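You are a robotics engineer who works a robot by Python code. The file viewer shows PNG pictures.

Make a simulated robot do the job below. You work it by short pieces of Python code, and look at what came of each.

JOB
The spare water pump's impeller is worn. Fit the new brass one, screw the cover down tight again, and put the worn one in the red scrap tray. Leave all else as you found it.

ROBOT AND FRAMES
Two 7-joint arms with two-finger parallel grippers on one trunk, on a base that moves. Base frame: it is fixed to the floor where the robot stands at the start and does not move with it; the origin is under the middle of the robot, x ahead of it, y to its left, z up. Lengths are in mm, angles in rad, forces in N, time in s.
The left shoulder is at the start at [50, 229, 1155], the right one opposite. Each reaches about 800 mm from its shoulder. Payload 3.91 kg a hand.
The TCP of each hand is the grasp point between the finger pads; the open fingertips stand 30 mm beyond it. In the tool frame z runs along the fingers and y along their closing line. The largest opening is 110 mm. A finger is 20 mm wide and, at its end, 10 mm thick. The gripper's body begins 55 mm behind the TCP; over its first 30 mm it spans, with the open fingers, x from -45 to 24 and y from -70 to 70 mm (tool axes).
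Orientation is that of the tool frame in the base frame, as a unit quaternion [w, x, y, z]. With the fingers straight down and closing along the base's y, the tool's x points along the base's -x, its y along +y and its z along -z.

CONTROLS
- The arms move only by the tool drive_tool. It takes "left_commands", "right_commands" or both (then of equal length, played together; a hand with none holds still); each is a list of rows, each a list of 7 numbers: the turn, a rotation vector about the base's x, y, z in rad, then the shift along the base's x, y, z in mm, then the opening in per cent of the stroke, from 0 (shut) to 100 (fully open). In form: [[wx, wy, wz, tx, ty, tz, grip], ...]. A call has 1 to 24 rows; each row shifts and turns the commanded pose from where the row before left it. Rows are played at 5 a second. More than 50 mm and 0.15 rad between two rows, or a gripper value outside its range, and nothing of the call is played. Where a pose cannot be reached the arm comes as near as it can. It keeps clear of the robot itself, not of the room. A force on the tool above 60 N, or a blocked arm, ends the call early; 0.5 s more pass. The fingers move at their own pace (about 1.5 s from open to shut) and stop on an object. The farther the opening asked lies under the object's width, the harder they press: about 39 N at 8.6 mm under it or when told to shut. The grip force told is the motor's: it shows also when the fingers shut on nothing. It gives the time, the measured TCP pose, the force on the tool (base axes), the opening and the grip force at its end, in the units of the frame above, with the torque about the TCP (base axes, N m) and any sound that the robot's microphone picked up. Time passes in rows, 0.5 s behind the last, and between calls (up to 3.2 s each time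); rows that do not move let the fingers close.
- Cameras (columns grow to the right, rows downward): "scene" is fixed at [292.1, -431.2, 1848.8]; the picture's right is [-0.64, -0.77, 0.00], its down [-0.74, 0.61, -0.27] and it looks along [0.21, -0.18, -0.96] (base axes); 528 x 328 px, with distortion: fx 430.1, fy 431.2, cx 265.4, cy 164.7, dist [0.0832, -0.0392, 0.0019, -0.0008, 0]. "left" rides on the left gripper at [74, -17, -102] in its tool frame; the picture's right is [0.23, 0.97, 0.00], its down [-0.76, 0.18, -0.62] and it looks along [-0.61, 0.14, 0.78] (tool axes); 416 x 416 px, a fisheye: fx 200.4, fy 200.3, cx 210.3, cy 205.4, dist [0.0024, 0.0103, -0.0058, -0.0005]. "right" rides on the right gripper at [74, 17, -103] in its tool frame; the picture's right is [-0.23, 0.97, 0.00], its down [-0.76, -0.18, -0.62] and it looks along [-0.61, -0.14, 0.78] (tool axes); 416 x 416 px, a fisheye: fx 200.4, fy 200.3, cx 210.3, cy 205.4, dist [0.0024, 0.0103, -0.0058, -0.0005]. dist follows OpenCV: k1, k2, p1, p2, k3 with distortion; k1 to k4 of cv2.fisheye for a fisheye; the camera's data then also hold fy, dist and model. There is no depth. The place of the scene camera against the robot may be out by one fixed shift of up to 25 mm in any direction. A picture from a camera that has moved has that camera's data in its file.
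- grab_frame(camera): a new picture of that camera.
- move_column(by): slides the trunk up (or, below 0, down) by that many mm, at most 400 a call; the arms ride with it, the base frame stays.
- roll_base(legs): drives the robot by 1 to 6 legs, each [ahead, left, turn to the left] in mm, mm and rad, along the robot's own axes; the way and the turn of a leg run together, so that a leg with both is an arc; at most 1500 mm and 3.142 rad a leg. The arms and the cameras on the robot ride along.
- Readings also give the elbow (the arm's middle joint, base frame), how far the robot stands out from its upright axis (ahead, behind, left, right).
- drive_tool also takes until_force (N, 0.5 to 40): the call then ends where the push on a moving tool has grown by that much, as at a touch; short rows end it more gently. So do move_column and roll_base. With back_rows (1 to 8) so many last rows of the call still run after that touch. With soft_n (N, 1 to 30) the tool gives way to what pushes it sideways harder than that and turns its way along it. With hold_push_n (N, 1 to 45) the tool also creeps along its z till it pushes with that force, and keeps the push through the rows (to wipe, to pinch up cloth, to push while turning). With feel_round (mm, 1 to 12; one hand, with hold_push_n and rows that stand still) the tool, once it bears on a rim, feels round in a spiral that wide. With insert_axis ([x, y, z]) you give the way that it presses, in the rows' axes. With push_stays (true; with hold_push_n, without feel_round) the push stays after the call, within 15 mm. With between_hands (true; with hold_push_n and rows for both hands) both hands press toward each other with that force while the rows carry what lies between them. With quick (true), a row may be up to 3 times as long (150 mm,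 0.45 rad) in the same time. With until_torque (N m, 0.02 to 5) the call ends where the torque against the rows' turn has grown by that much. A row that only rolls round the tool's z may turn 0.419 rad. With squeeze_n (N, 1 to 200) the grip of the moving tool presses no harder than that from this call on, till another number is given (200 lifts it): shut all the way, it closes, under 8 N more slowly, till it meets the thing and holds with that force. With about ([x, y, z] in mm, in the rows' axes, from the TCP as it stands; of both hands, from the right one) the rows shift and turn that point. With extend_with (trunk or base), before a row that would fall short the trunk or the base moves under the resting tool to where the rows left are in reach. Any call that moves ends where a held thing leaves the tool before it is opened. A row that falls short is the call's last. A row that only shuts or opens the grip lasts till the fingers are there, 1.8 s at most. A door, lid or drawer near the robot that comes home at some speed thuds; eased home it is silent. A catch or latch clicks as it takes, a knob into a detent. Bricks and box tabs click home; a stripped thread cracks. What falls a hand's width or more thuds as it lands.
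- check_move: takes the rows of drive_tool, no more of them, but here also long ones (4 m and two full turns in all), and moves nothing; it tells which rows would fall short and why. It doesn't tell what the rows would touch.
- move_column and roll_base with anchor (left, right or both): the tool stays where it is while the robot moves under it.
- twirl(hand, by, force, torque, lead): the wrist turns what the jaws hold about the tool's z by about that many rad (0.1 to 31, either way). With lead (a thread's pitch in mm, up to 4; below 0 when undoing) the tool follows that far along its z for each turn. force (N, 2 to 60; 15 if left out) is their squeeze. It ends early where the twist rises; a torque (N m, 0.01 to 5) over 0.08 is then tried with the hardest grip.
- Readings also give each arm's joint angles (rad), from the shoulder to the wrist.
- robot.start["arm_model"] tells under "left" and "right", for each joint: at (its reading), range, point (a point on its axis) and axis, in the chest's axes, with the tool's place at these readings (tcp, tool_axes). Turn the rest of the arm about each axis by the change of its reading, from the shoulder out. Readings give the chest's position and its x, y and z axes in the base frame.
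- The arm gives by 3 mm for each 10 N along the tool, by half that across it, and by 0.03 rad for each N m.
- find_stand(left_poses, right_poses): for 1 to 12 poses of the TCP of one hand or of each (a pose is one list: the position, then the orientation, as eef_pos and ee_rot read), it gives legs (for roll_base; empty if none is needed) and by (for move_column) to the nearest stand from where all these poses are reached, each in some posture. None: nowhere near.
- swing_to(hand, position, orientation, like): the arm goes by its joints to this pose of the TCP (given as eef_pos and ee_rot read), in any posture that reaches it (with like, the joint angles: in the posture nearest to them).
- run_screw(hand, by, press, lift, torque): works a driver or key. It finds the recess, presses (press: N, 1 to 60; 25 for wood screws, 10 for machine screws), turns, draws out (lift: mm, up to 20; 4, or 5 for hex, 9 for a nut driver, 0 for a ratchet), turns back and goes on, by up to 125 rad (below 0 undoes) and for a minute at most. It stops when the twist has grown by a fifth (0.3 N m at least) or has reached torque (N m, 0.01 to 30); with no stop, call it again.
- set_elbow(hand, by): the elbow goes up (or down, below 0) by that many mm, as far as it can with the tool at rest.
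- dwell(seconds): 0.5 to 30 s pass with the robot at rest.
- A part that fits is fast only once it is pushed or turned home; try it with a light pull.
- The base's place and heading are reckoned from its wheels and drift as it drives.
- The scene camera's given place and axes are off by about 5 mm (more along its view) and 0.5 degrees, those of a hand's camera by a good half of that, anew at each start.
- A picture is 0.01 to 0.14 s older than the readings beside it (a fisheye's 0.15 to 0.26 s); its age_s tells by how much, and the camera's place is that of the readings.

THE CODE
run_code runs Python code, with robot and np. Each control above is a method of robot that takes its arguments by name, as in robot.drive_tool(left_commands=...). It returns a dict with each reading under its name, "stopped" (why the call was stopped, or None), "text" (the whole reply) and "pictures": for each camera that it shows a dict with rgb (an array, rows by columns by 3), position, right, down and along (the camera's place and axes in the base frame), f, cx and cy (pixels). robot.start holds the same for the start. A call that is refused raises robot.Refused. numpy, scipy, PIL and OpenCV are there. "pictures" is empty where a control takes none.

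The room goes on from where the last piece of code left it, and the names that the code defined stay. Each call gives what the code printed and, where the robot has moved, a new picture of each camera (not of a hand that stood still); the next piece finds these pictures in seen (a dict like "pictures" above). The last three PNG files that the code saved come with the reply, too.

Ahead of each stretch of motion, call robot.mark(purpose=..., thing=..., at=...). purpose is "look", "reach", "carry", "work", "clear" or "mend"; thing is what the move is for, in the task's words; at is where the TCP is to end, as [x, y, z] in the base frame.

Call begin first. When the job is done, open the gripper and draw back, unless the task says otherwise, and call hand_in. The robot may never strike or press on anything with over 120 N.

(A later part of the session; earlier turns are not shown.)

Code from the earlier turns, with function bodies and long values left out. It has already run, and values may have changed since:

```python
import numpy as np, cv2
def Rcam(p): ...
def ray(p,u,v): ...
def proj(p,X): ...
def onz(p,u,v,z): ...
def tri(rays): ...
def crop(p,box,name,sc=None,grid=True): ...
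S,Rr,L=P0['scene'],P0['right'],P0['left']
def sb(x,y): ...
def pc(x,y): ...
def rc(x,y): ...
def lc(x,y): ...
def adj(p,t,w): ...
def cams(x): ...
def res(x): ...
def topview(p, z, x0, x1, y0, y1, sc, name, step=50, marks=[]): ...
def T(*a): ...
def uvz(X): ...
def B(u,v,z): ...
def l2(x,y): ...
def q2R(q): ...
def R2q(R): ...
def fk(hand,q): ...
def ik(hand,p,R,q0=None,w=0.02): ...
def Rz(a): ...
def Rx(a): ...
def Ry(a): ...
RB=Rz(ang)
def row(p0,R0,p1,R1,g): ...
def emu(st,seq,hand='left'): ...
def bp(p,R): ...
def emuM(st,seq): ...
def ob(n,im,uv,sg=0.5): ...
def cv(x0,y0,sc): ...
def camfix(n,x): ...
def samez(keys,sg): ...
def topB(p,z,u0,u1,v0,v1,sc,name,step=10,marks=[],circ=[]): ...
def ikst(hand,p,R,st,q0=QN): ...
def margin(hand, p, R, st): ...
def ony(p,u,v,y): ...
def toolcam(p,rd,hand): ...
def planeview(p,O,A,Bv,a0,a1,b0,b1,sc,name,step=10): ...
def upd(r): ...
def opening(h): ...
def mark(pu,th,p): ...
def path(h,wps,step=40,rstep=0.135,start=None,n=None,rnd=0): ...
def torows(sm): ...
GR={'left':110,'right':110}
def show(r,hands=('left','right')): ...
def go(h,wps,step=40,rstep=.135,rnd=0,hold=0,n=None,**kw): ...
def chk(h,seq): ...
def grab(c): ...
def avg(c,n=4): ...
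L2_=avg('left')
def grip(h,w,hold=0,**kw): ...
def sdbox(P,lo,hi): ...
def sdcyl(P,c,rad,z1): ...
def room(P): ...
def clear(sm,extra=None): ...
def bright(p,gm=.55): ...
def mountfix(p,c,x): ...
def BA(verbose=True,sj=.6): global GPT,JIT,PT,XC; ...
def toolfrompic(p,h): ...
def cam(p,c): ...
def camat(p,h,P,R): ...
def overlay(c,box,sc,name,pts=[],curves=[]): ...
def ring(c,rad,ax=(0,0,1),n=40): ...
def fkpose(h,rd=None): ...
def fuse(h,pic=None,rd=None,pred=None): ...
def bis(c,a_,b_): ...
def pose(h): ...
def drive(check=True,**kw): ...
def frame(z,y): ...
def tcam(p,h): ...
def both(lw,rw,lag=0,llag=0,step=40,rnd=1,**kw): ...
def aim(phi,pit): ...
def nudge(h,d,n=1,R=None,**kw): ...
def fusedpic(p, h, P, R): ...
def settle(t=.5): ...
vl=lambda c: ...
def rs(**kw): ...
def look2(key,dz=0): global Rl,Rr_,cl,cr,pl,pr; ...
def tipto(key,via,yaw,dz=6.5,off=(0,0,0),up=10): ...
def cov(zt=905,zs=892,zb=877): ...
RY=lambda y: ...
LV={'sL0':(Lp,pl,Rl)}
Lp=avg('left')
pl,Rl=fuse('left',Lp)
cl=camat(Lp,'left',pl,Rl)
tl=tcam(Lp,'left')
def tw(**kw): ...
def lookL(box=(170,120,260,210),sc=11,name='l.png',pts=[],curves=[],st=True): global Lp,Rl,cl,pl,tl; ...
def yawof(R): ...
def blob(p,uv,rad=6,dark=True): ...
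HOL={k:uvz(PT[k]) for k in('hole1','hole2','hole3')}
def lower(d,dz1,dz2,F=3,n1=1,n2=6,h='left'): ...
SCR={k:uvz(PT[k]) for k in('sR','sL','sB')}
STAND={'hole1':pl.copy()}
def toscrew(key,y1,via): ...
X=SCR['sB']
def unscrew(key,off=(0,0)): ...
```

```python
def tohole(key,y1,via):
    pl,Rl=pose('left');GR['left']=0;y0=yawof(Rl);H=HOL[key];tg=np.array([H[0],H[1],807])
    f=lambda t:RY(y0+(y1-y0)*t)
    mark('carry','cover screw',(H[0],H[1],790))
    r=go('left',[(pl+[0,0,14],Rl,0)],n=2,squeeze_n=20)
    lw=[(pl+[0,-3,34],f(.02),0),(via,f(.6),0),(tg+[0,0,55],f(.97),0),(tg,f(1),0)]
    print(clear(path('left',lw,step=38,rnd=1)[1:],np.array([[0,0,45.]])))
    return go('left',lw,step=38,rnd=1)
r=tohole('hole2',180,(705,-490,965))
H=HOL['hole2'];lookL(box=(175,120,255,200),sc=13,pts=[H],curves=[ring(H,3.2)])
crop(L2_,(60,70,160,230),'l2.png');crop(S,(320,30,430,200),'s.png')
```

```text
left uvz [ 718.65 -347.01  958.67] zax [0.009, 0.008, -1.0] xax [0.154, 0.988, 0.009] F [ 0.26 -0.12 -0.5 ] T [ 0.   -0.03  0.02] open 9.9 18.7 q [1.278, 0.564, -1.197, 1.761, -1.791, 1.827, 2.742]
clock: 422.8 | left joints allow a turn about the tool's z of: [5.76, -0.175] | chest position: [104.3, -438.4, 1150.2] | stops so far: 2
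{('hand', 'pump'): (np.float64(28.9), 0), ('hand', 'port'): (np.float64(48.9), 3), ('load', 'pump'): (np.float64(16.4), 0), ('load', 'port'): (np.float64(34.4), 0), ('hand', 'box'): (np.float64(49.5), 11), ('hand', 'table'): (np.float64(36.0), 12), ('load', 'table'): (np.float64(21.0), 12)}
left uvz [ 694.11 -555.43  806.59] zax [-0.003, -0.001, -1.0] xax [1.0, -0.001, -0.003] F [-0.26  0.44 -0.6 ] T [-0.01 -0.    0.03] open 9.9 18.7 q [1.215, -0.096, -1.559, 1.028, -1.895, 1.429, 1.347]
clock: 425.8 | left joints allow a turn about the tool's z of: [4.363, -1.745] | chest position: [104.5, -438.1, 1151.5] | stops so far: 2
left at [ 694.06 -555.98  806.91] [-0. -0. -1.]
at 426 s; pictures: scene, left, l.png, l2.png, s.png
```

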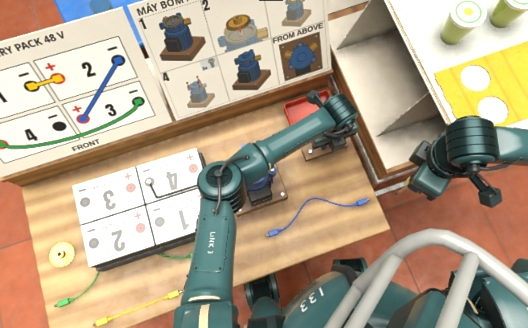

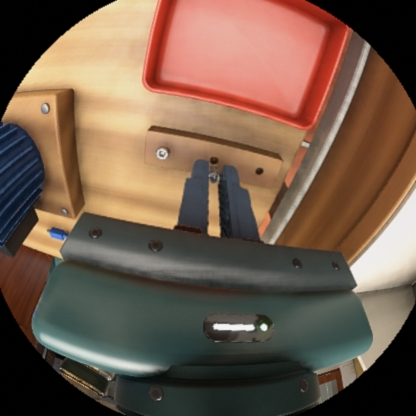

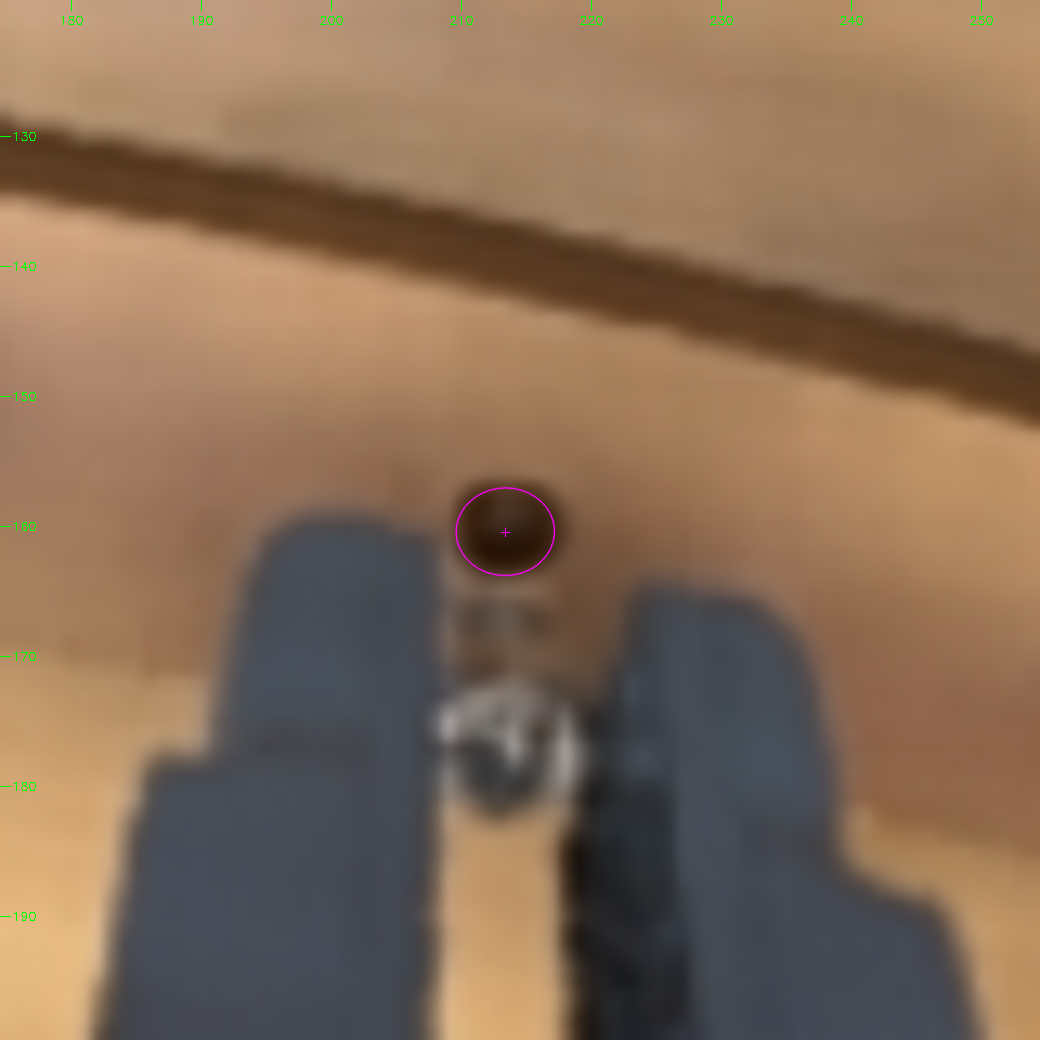

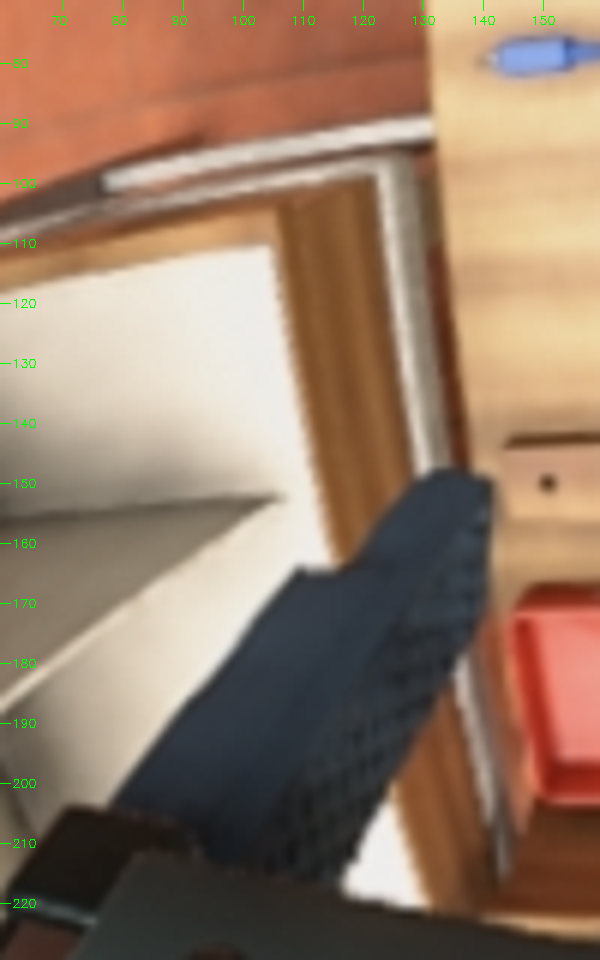

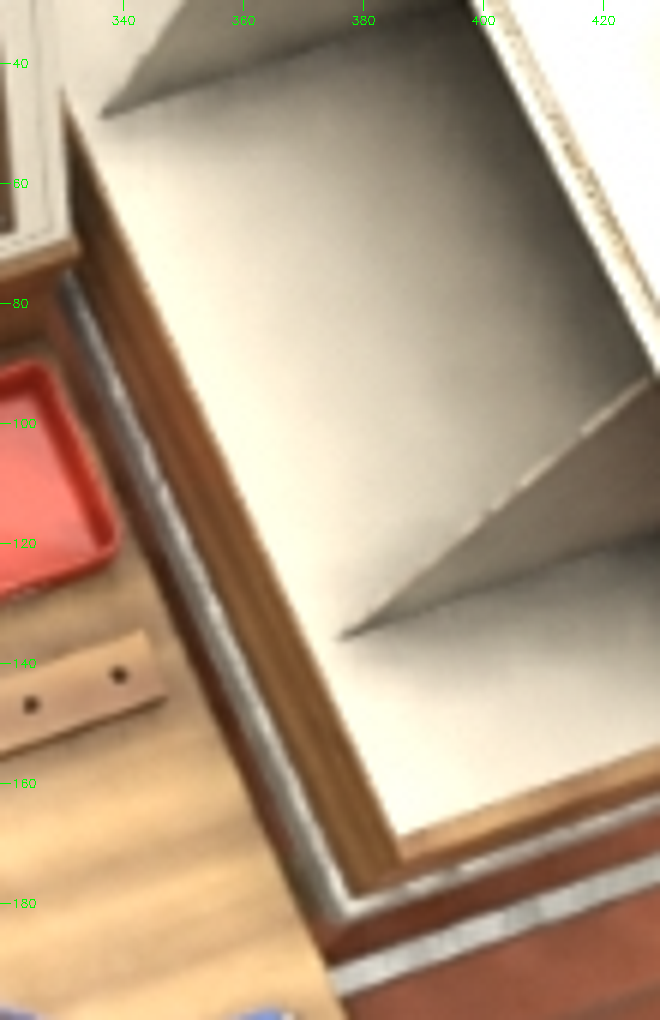

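```python
print('plinth',T((cam(S,'scene'),cv(320,30,6)(397,838)),(cam(L2_,'left'),cv(60,70,6)(272,243))))
k=cv(175,120,13)
def holeoff(headpx,holepx,zh,zhead=26.2):
    head=onz(tl,*headpx,zhead);hole=onz(cl,*holepx,zh);d=hole-(pl+Rl@np.array([head[0],head[1],44]));print('head',head,'hole',hole,'d',d);return d
d=holeoff(k(508,748),k(508,527),755.7,25.8)
r=lower(d,3,20)
lookL(box=(175,120,255,200),sc=13)
```

```text
plinth (array([ 570.84, -650.11,  843.63]), [0.2, 0.2])
head [-0.32  0.18 25.8 ] hole [ 695.4  -556.19  755.7 ] d [ 1.82  0.08 -7.21]
left uvz [ 696.23 -554.9   788.48] zax [-0.003, -0.004, -1.0] xax [1.0, 0.001, -0.003] F [-0.61 -0.96  1.7 ] T [ 0.03 -0.01  0.  ] open 9.9 18.8 q [1.189, -0.11, -1.573, 0.979, -1.908, 1.393, 1.323]
clock: 428.3 | left joints allow a turn about the tool's z of: [4.363, -1.745] | chest position: [104.4, -438.1, 1151.5] | stops so far: 2 | stopped in row 7 (left hand): the force on the tool changed by as much as was asked; the commanded pose now lies on the row's line, as far along as the tool got
left at [ 696.89 -554.93  788.89] [-0. -0. -1.]
at 429 s; pictures: scene, left, l.png
```

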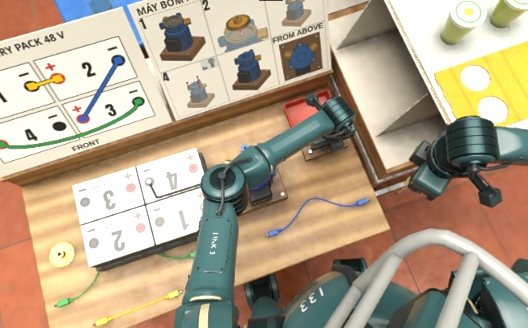

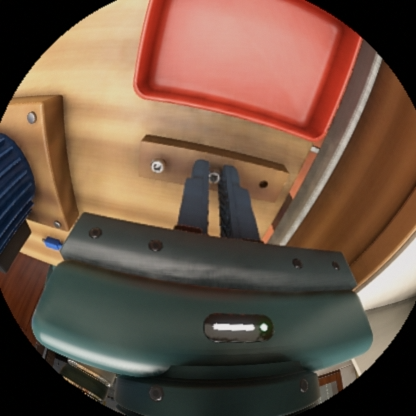

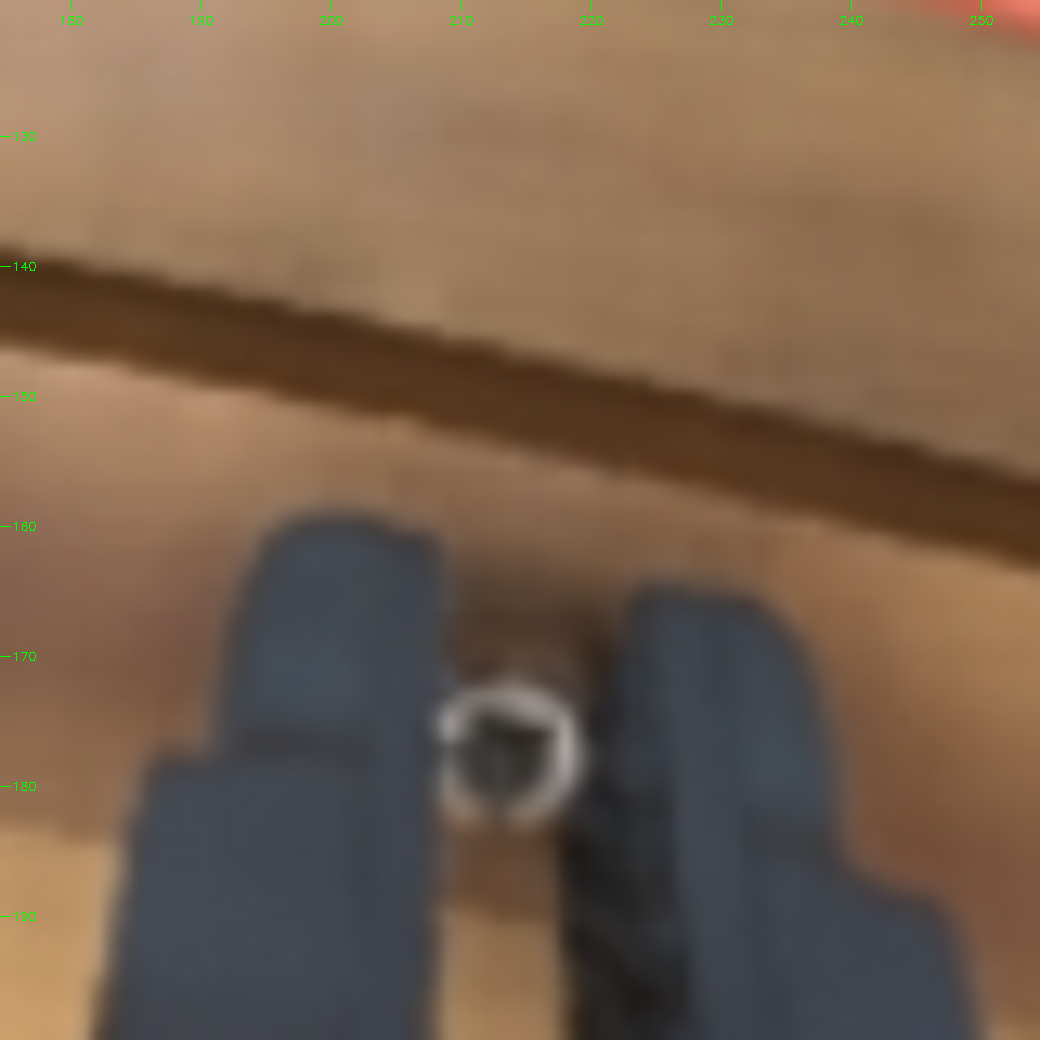

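```python
STAND['hole2']=pl.copy()
r=toscrew('sR',85,(670,-500,945))
X=SCR['sR'];lookL(box=(170,115,260,205),pts=[X+[0,0,2]],curves=[ring((X[0],X[1],905),10)])
crop(avg('scene'),(280,110,370,180),'s.png')
```

```text
left uvz [ 695.91 -555.06  788.27] zax [-0.003, 0.002, -1.0] xax [1.0, 0.001, -0.003] F [ 0.18  0.38 -0.2 ] T [-0.03 -0.    0.01] open 18.0 0.1 q [1.189, -0.117, -1.576, 0.972, -1.909, 1.398, 1.325]
clock: 429.4 | left_mean force: [0.04, 0.35, 0.07] | right_mean force: [-0.09, -0.27, -0.7] | left joints allow a turn about the tool's z of: [4.363, -1.745] | chest position: [104.5, -438.1, 1151.5] | stops so far: 2
{('hand', 'table'): (np.float64(17.2), 0), ('hand', 'box'): (np.float64(50.7), 0), ('hand', 'port'): (np.float64(27.0), 15), ('hand', 'pump'): (np.float64(9.0), 15)}
left uvz [ 648.12 -386.6   949.94] zax [0.001, -0.0, -1.0] xax [-0.085, -0.996, 0.0] F [ 0.29 -0.22 -0.1 ] T [0. 0. 0.] open 18.0 0.1 q [1.442, 0.517, -1.464, 1.93, -1.663, 1.651, -0.049]
clock: 432.8 | left joints allow a turn about the tool's z of: [2.967, -3.142] | chest position: [104.5, -438.1, 1151.5] | stops so far: 2
left at [ 648.3  -386.45  950.27] [ 0.  0. -1.]
at 433 s; pictures: scene, left, l.png, s.png
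```

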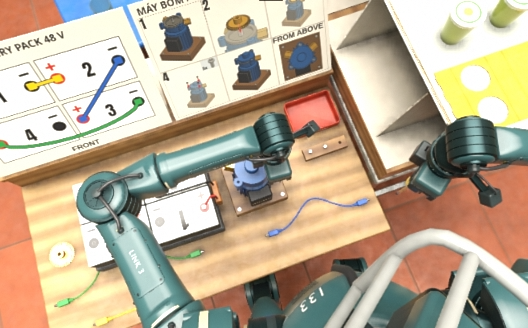

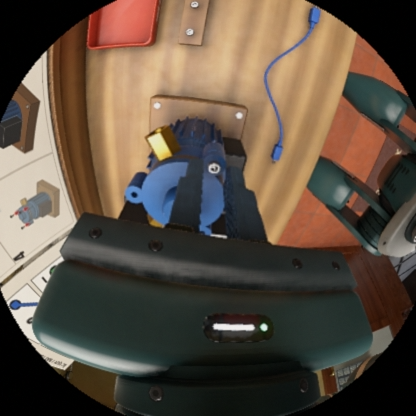

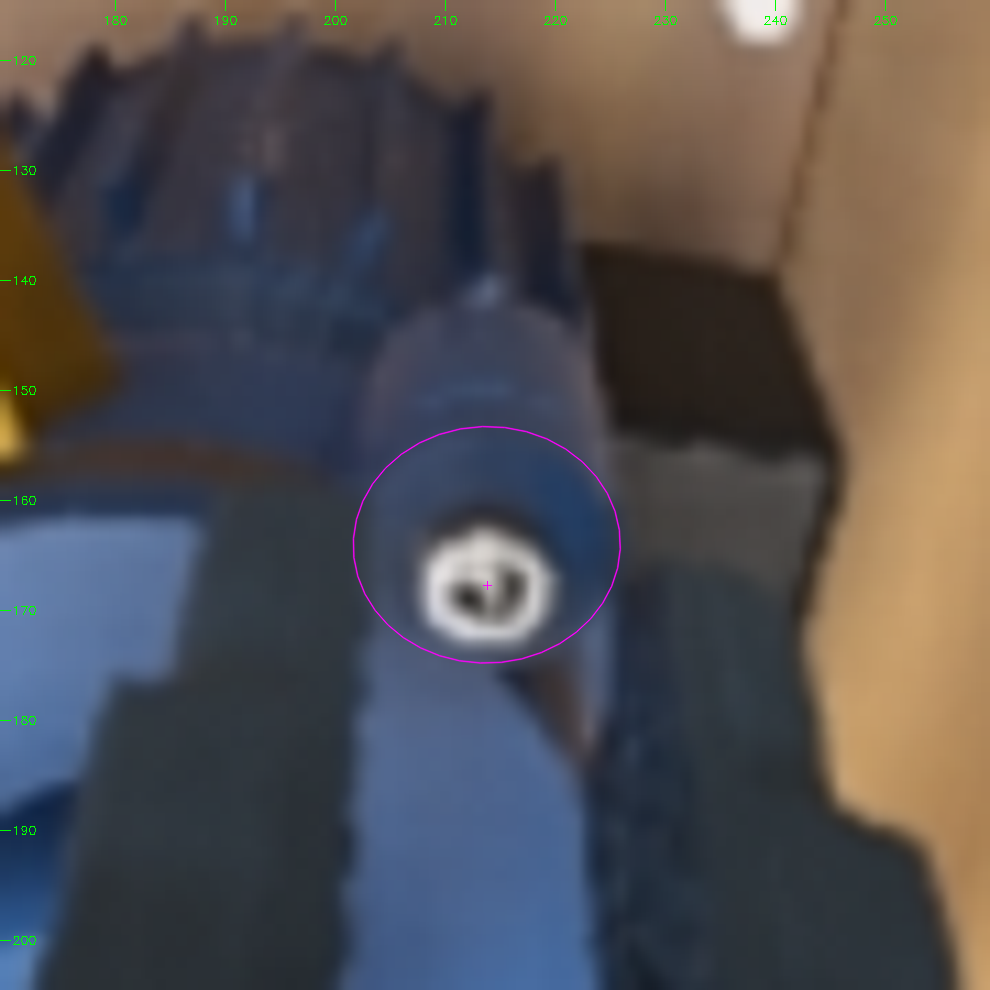

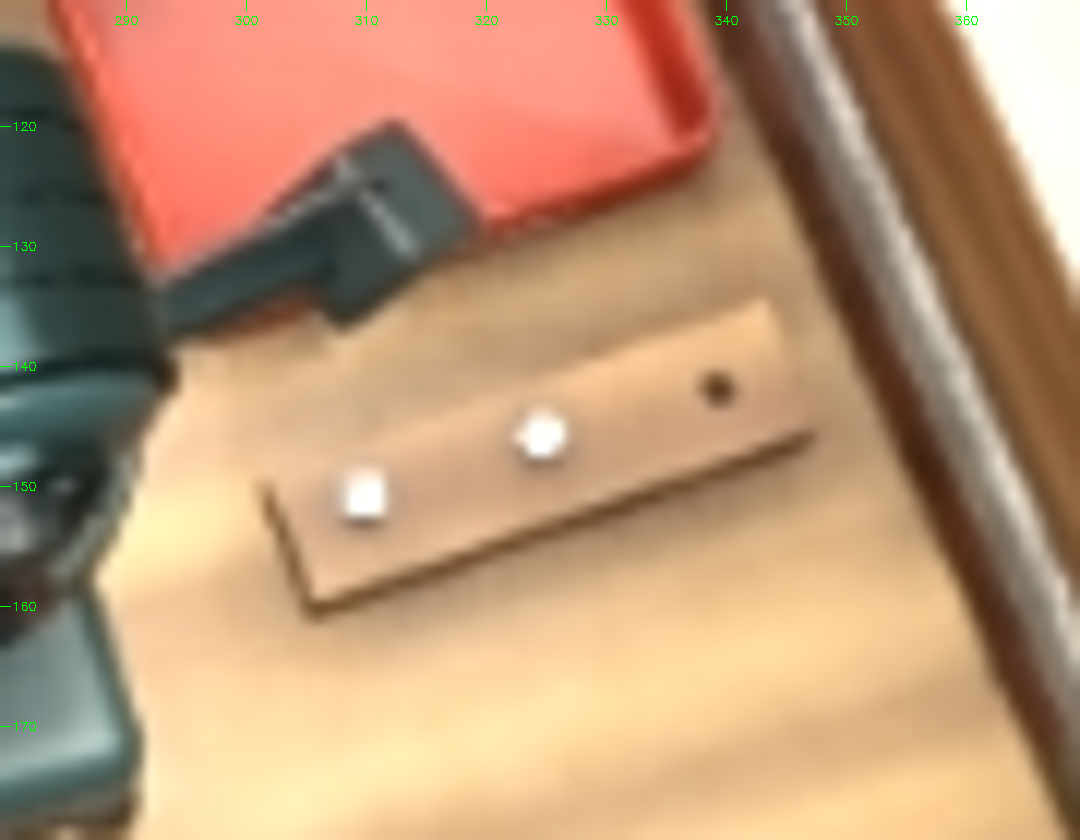

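```python
r=unscrew('sR',(0,.3))
lookL(pts=[X+[0,0,t] for t in(0,2,4,6,8,10)])
```

```text
left uvz [ 648.15 -389.12  935.16] zax [0.002, 0.002, -1.0] xax [-0.084, -0.996, -0.002] F [-0.22  0.03  0.5 ] T [ 0.01 -0.01  0.01] open 18.0 0.1 q [1.417, 0.51, -1.484, 1.922, -1.695, 1.63, -0.049]
clock: 435.0 | left joints allow a turn about the tool's z of: [2.967, -3.142] | chest position: [104.5, -438.1, 1151.5] | stops so far: 2 | stopped in row 6 (left hand): the force on the tool changed by as much as was asked; the commanded pose now lies on the row's line, as far along as the tool got
left uvz [ 647.47 -387.54  943.49] zax [0.015, -0.004, -1.0] xax [0.4, 0.916, 0.002] F [-0.39 -0.99  0.5 ] T [-0.01  0.03 -0.02] open 9.8 18.2 q [1.267, 0.49, -1.281, 1.943, -1.789, 1.792, 2.749]
clock: 502.5 | chest position: [104.4, -439.1, 1148.5] | stops so far: 2 | fingers rolled: -18.5 | strokes: 7 | stopped: it has come off its thread and is still held
left at [ 647.49 -387.65  943.38] [ 0.01 -0.   -1.  ]
at 503 s; pictures: scene, left, l.png
```

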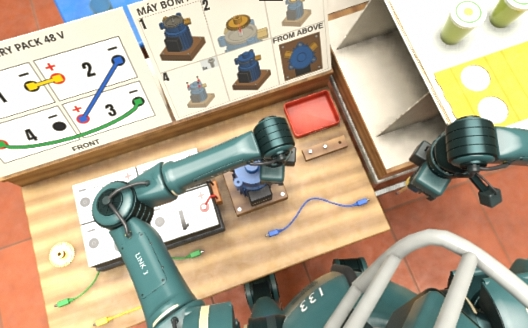

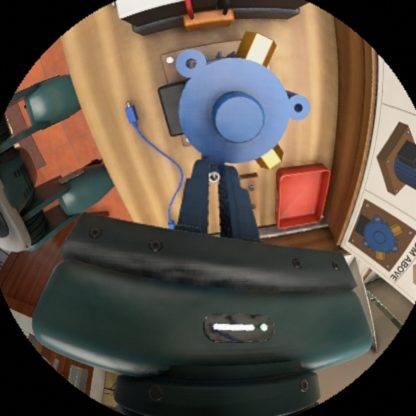

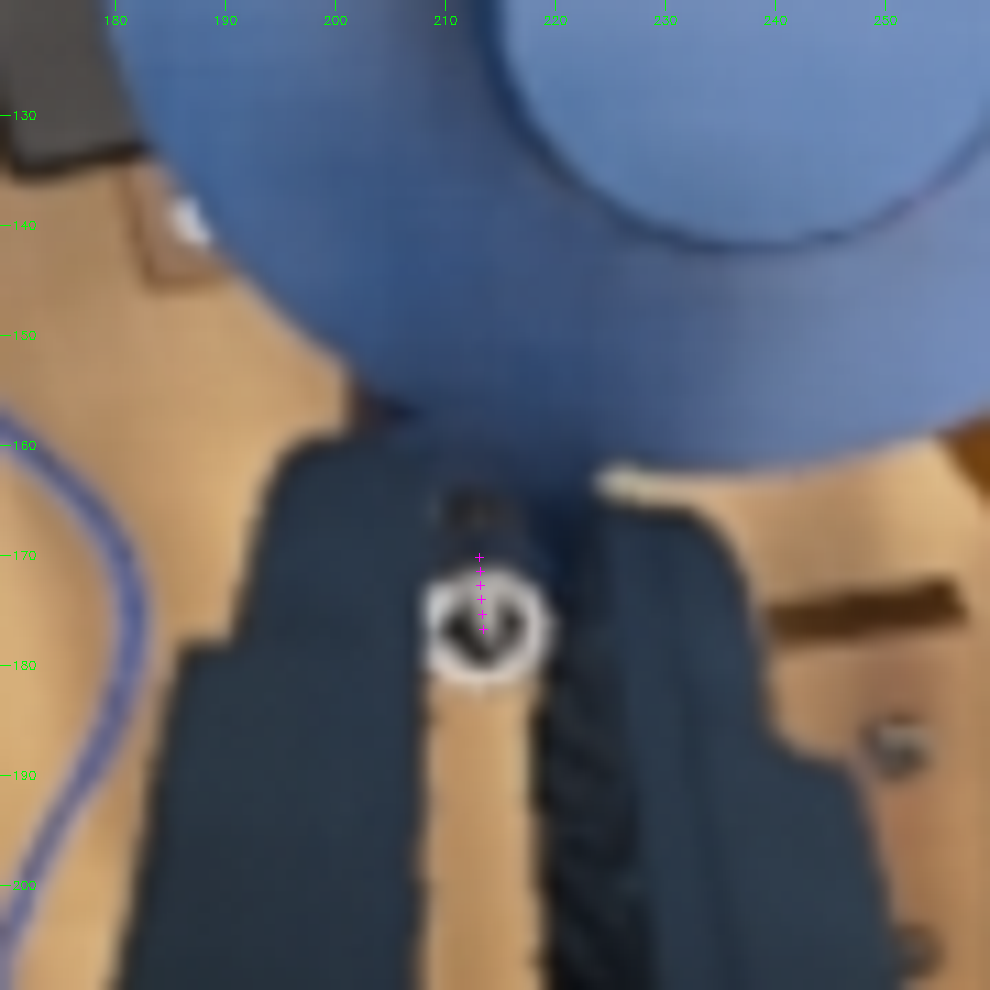

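```python
LV['cover_open']=(Lp,pl,Rl)
print(chk('left',[(pl+[0,0,35],Rl),((690,-540,950),RY(256)),((694.6,-598,860),RY(262)),((694.6,-598,787),RY(262))]))
r=tohole('hole3',262,(685,-530,955))
H=HOL['hole3'];lookL(box=(175,120,255,200),sc=13,pts=[H],curves=[ring(H,3.2)])
```

```text
every row is in reach
left uvz [ 647.46 -386.14  957.88] zax [0.015, -0.004, -1.0] xax [0.4, 0.916, 0.002] F [ 0.29 -0.22  0.2 ] T [-0.01  0.04  0.04] open 9.8 18.3 q [1.299, 0.494, -1.285, 1.946, -1.758, 1.794, 2.756]
clock: 503.7 | left joints allow a turn about the tool's z of: [5.76, -0.175] | chest position: [104.7, -437.3, 1153.3] | stops so far: 2
{('hand', 'pump'): (np.float64(29.5), 0), ('hand', 'port'): (np.float64(47.5), 0), ('load', 'pump'): (np.float64(14.5), 0), ('load', 'port'): (np.float64(32.5), 0), ('hand', 'box'): (np.float64(9.8), 9), ('hand', 'table'): (np.float64(36.0), 9), ('load', 'table'): (np.float64(21.0), 9)}
left uvz [ 694.21 -599.86  806.54] zax [0.001, 0.001, -1.0] xax [0.137, 0.991, 0.001] F [-0.25 -0.19 -0.1 ] T [ 0.01  0.04 -0.03] open 9.8 18.6 q [1.19, -0.302, -1.511, 0.719, -1.944, 1.414, 2.677]
clock: 506.2 | left joints allow a turn about the tool's z of: [5.585, -0.349] | chest position: [104.0, -437.5, 1156.7] | stops so far: 2
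left at [ 694.28 -600.17  806.57] [ 0.  0. -1.]
at 507 s; pictures: scene, left, l.png
```

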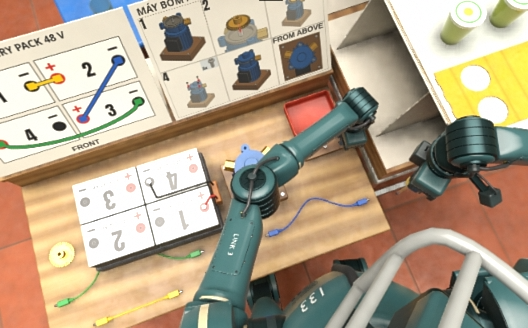

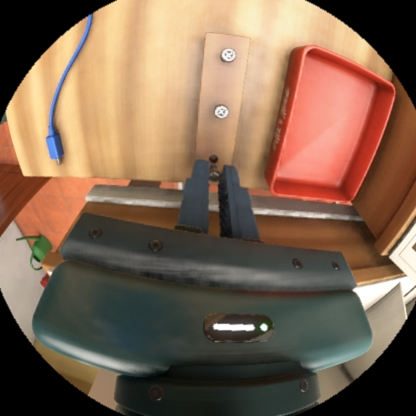

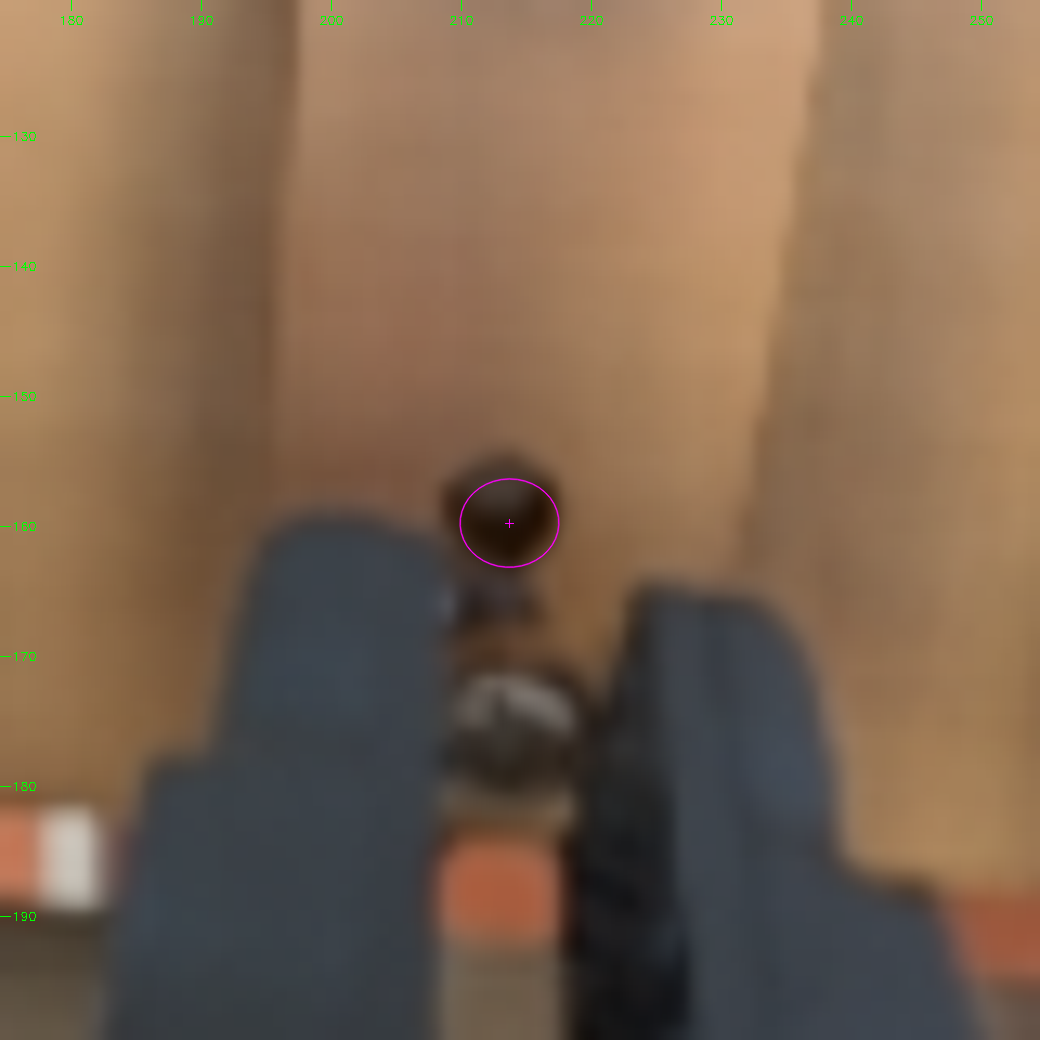

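```python
LV['block3']=(Lp,pl,Rl)
d=holeoff((213.5,176.5),k(503,510),755.7,25.5)
r=lower(d,3,19)
lookL(box=(175,120,255,200),sc=13)
```

```text
head [ 0.32 -0.07 25.5 ] hole [ 694.16 -597.25  755.7 ] d [-0.14  2.54 -6.87]
left uvz [ 694.41 -595.97  796.33] zax [0.002, 0.002, -1.0] xax [0.137, 0.991, 0.002] F [-0.01  0.63 -0.7 ] T [-0.02 -0.01 -0.01] open 9.8 18.5 q [1.175, -0.291, -1.52, 0.723, -1.95, 1.398, 2.674]
clock: 508.2 | left joints allow a turn about the tool's z of: [5.585, -0.349] | chest position: [104.0, -437.5, 1156.6] | stops so far: 2 | stopped in row 5 (left hand): the force on the tool changed by as much as was asked; the commanded pose now lies on the row's line, as far along as the tool got
left at [ 694.66 -595.97  796.46] [ 0.  0. -1.]
at 509 s; pictures: scene, left, l.png
```

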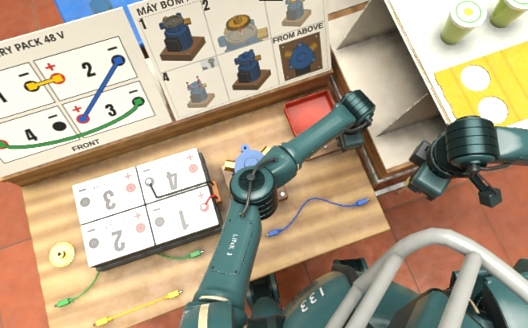

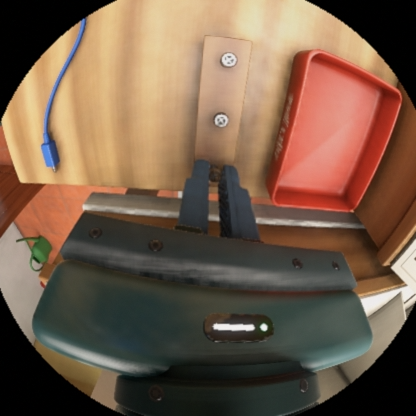

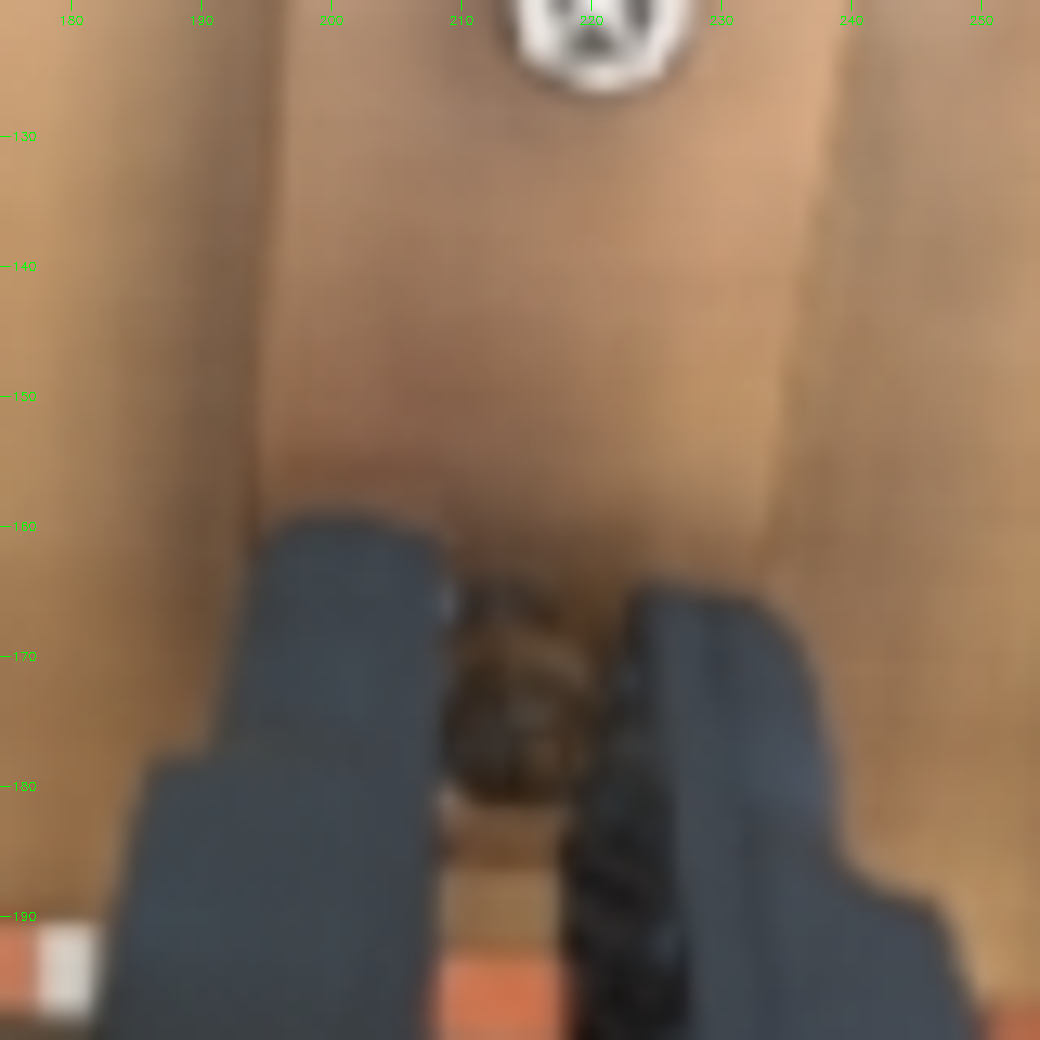

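```python
Lq,pq,Rq=LV['block3'];cq=camat(Lq,'left',pq,Rq)
def headblob(p,c,X,z): 
    q=blob(p,proj(c,X)[0],9,False);return onz(c,*q,z)
def hb(p,uv,rad=10):
    g=p['rgb'][...,2].astype(float);x,y=int(round(uv[0])),int(round(uv[1]));w=g[y-rad:y+rad+1,x-rad:x+rad+1]
    m=(w>(np.percentile(w,20)+w.max())/2).astype(np.uint8);big=cv2.resize(w,None,fx=6,fy=6,interpolation=cv2.INTER_CUBIC)
    m=(big>(np.percentile(w,20)+w.max())/2).astype(np.uint8);h=cv2.convexHull(cv2.findNonZero(m));Mo=cv2.moments(h)
    return np.array([x-rad+(Mo['m10']/Mo['m00']+.5)/6-.5,y-rad+(Mo['m01']/Mo['m00']+.5)/6-.5])
for n in('hole1','hole2'):
    Xh=HOL[n]+[0,0,7.5]
    print(n,onz(cq,*hb(Lq,proj(cq,Xh)[0]),763.2),onz(cl,*hb(Lp,proj(cl,Xh)[0]),763.2))
print(pl+Rl@np.array([.3,-.2,41]))
```

```text
hole1 [ 696.22 -512.58  763.2 ] [ 696.43 -512.46  763.2 ]
hole2 [ 695.76 -554.79  763.2 ] [ 695.99 -554.6   763.2 ]
[ 694.56 -595.58  755.46]
at 509 s; pictures: none, as the robot has not moved
```

```python
mark('mend','cover screw',(694.3,-597.4,789))
dd=RB@np.array([-.25,-1.6,0.]);r=drive(left=[[0,0,0,float(dd[0]*.3),float(dd[1]*.3),1.0,0],[0,0,0,float(dd[0]*.7),float(dd[1]*.7),0,0]]+[[0,0,0,0,0,-2.8,0]]*4,until_force=3)
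lookL(box=(175,120,255,200),sc=13)
```

```text
left uvz [ 694.   -597.55  788.29] zax [0.001, 0.002, -1.0] xax [0.136, 0.991, 0.002] F [-0.22 -0.29  0.6 ] T [0.02 0.04 0.03] open 9.8 18.9 q [1.162, -0.309, -1.525, 0.684, -1.953, 1.381, 2.658]
clock: 510.6 | left joints allow a turn about the tool's z of: [5.585, -0.349] | chest position: [104.0, -437.5, 1156.6] | stops so far: 2 | stopped in row 6 (left hand): the force on the tool changed by as much as was asked; the commanded pose now lies on the row's line, as far along as the tool got
left at [ 694.23 -597.58  788.65] [ 0.  0. -1.]
at 511 s; pictures: scene, left, l.png
```

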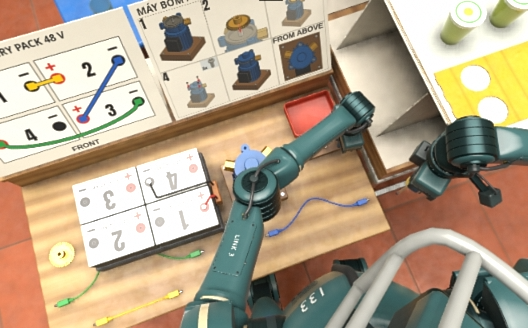

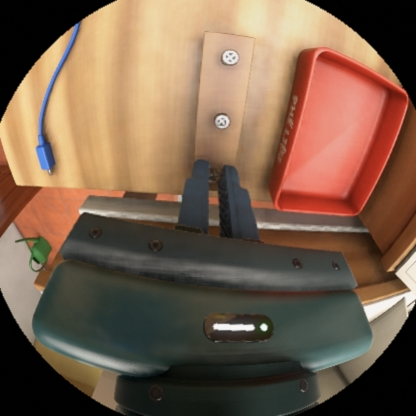

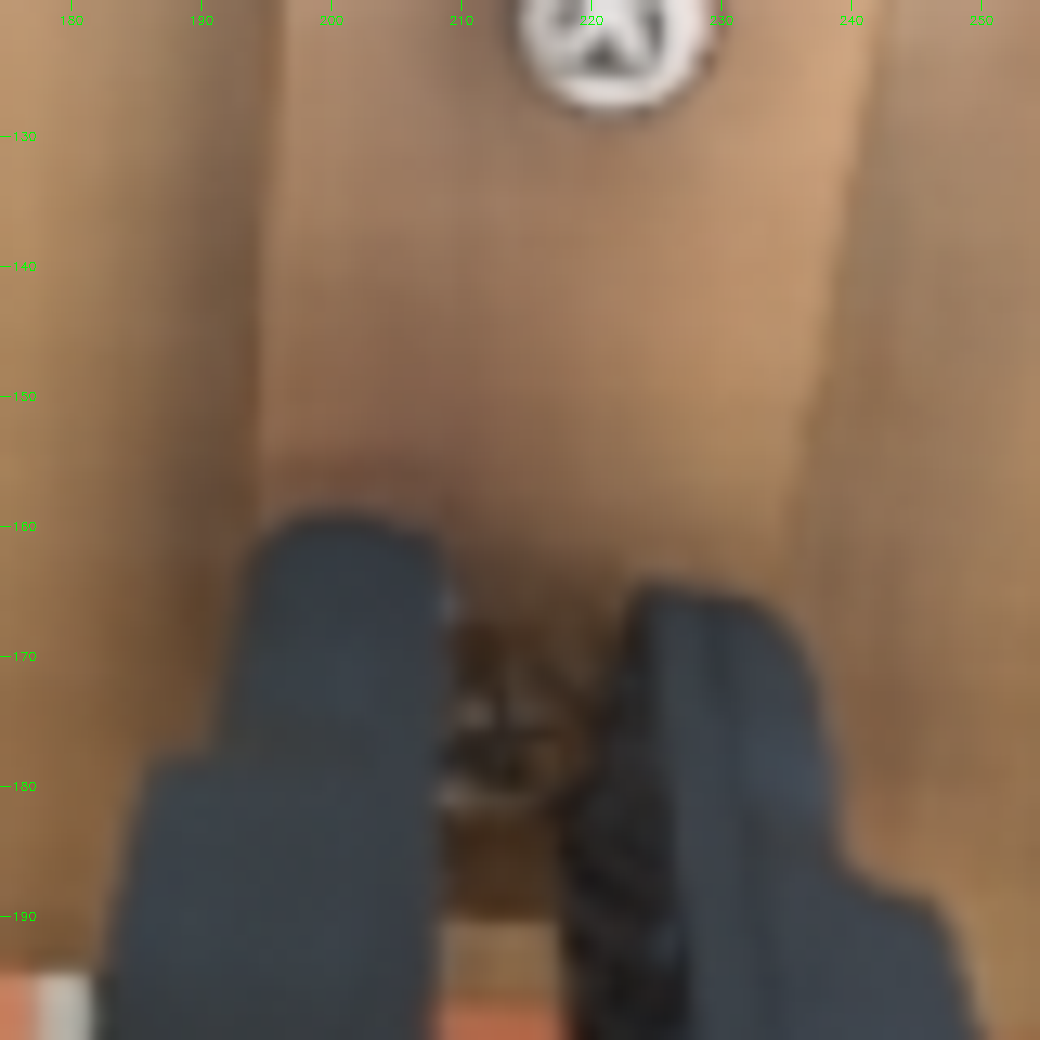

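```python
STAND['hole3']=pl.copy();PC=np.mean(list(SCR.values()),0)[:2]
mark('clear','cover screw',pl+[0,0,30]);grip('left',17.5)
pl,Rl=pose('left');y0=yawof(Rl);y1=190;f=lambda t:RY(y0+(y1-y0)*t);tg=np.array([*PC,968])
lw=[(pl+[0,2,35],f(.0),17.5),((690,-540,935),f(.3),40),(tg+[0,-50,15],f(.85),46),(tg+[0,0,6],f(1),46),(tg,f(1),46)]
print(clear(path('left',lw,step=38,rnd=1)))
mark('reach','pump cover',(*PC,938))
r=go('left',lw,step=38,rnd=1)
def lugs(c,z,ang_=0,r=47.0): return [np.array([*(np.array(c[:2])+r*np.array([np.cos(a+ang_),np.sin(a+ang_)])),z]) for a in(0,2*np.pi/3,4*np.pi/3)]
lookL(box=(130,70,300,240),sc=6,pts=[(X[0],X[1],905) for X in SCR.values()],curves=[ring((*PC,923),15),ring((*PC,905),40)])
Sx=avg('scene');_=topB(cam(S,'scene'),742,440,880,-650,-230,2.5,'t1.png',20)
```

```text
left uvz [ 694.07 -597.48  788.3 ] zax [0.001, 0.002, -1.0] xax [0.136, 0.991, 0.002] F [-0.64  0.62 -0.7 ] T [-0.04 -0.01  0.02] open 17.6 0.1 q [1.162, -0.309, -1.525, 0.684, -1.953, 1.381, 2.658]
clock: 512.1 | left_mean force: [-0.27, -0.13, 0.1] | right_mean force: [-0.04, 0.05, -0.75] | left joints allow a turn about the tool's z of: [5.585, -0.349] | chest position: [104.1, -437.5, 1156.7] | stops so far: 2
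{('hand', 'table'): (np.float64(17.3), 0), ('hand', 'box'): (np.float64(10.4), 0), ('hand', 'pump'): (np.float64(16.5), 12), ('hand', 'port'): (np.float64(42.2), 8)}
left uvz [ 671.35 -345.51  967.81] zax [-0.002, 0.001, -1.0] xax [0.985, 0.172, -0.002] F [ 0.74 -0.59  0.8 ] T [ 0.    0.   -0.01] open 45.9 0.1 q [1.391, 0.634, -1.356, 1.937, -1.665, 1.724, 1.655]
clock: 515.0 | left joints allow a turn about the tool's z of: [4.538, -1.396] | chest position: [104.1, -437.6, 1156.7] | stops so far: 2
left at [ 671.56 -345.6   968.28] [-0. -0. -1.]
at 515 s; pictures: scene, left, l.png, t1.png
```

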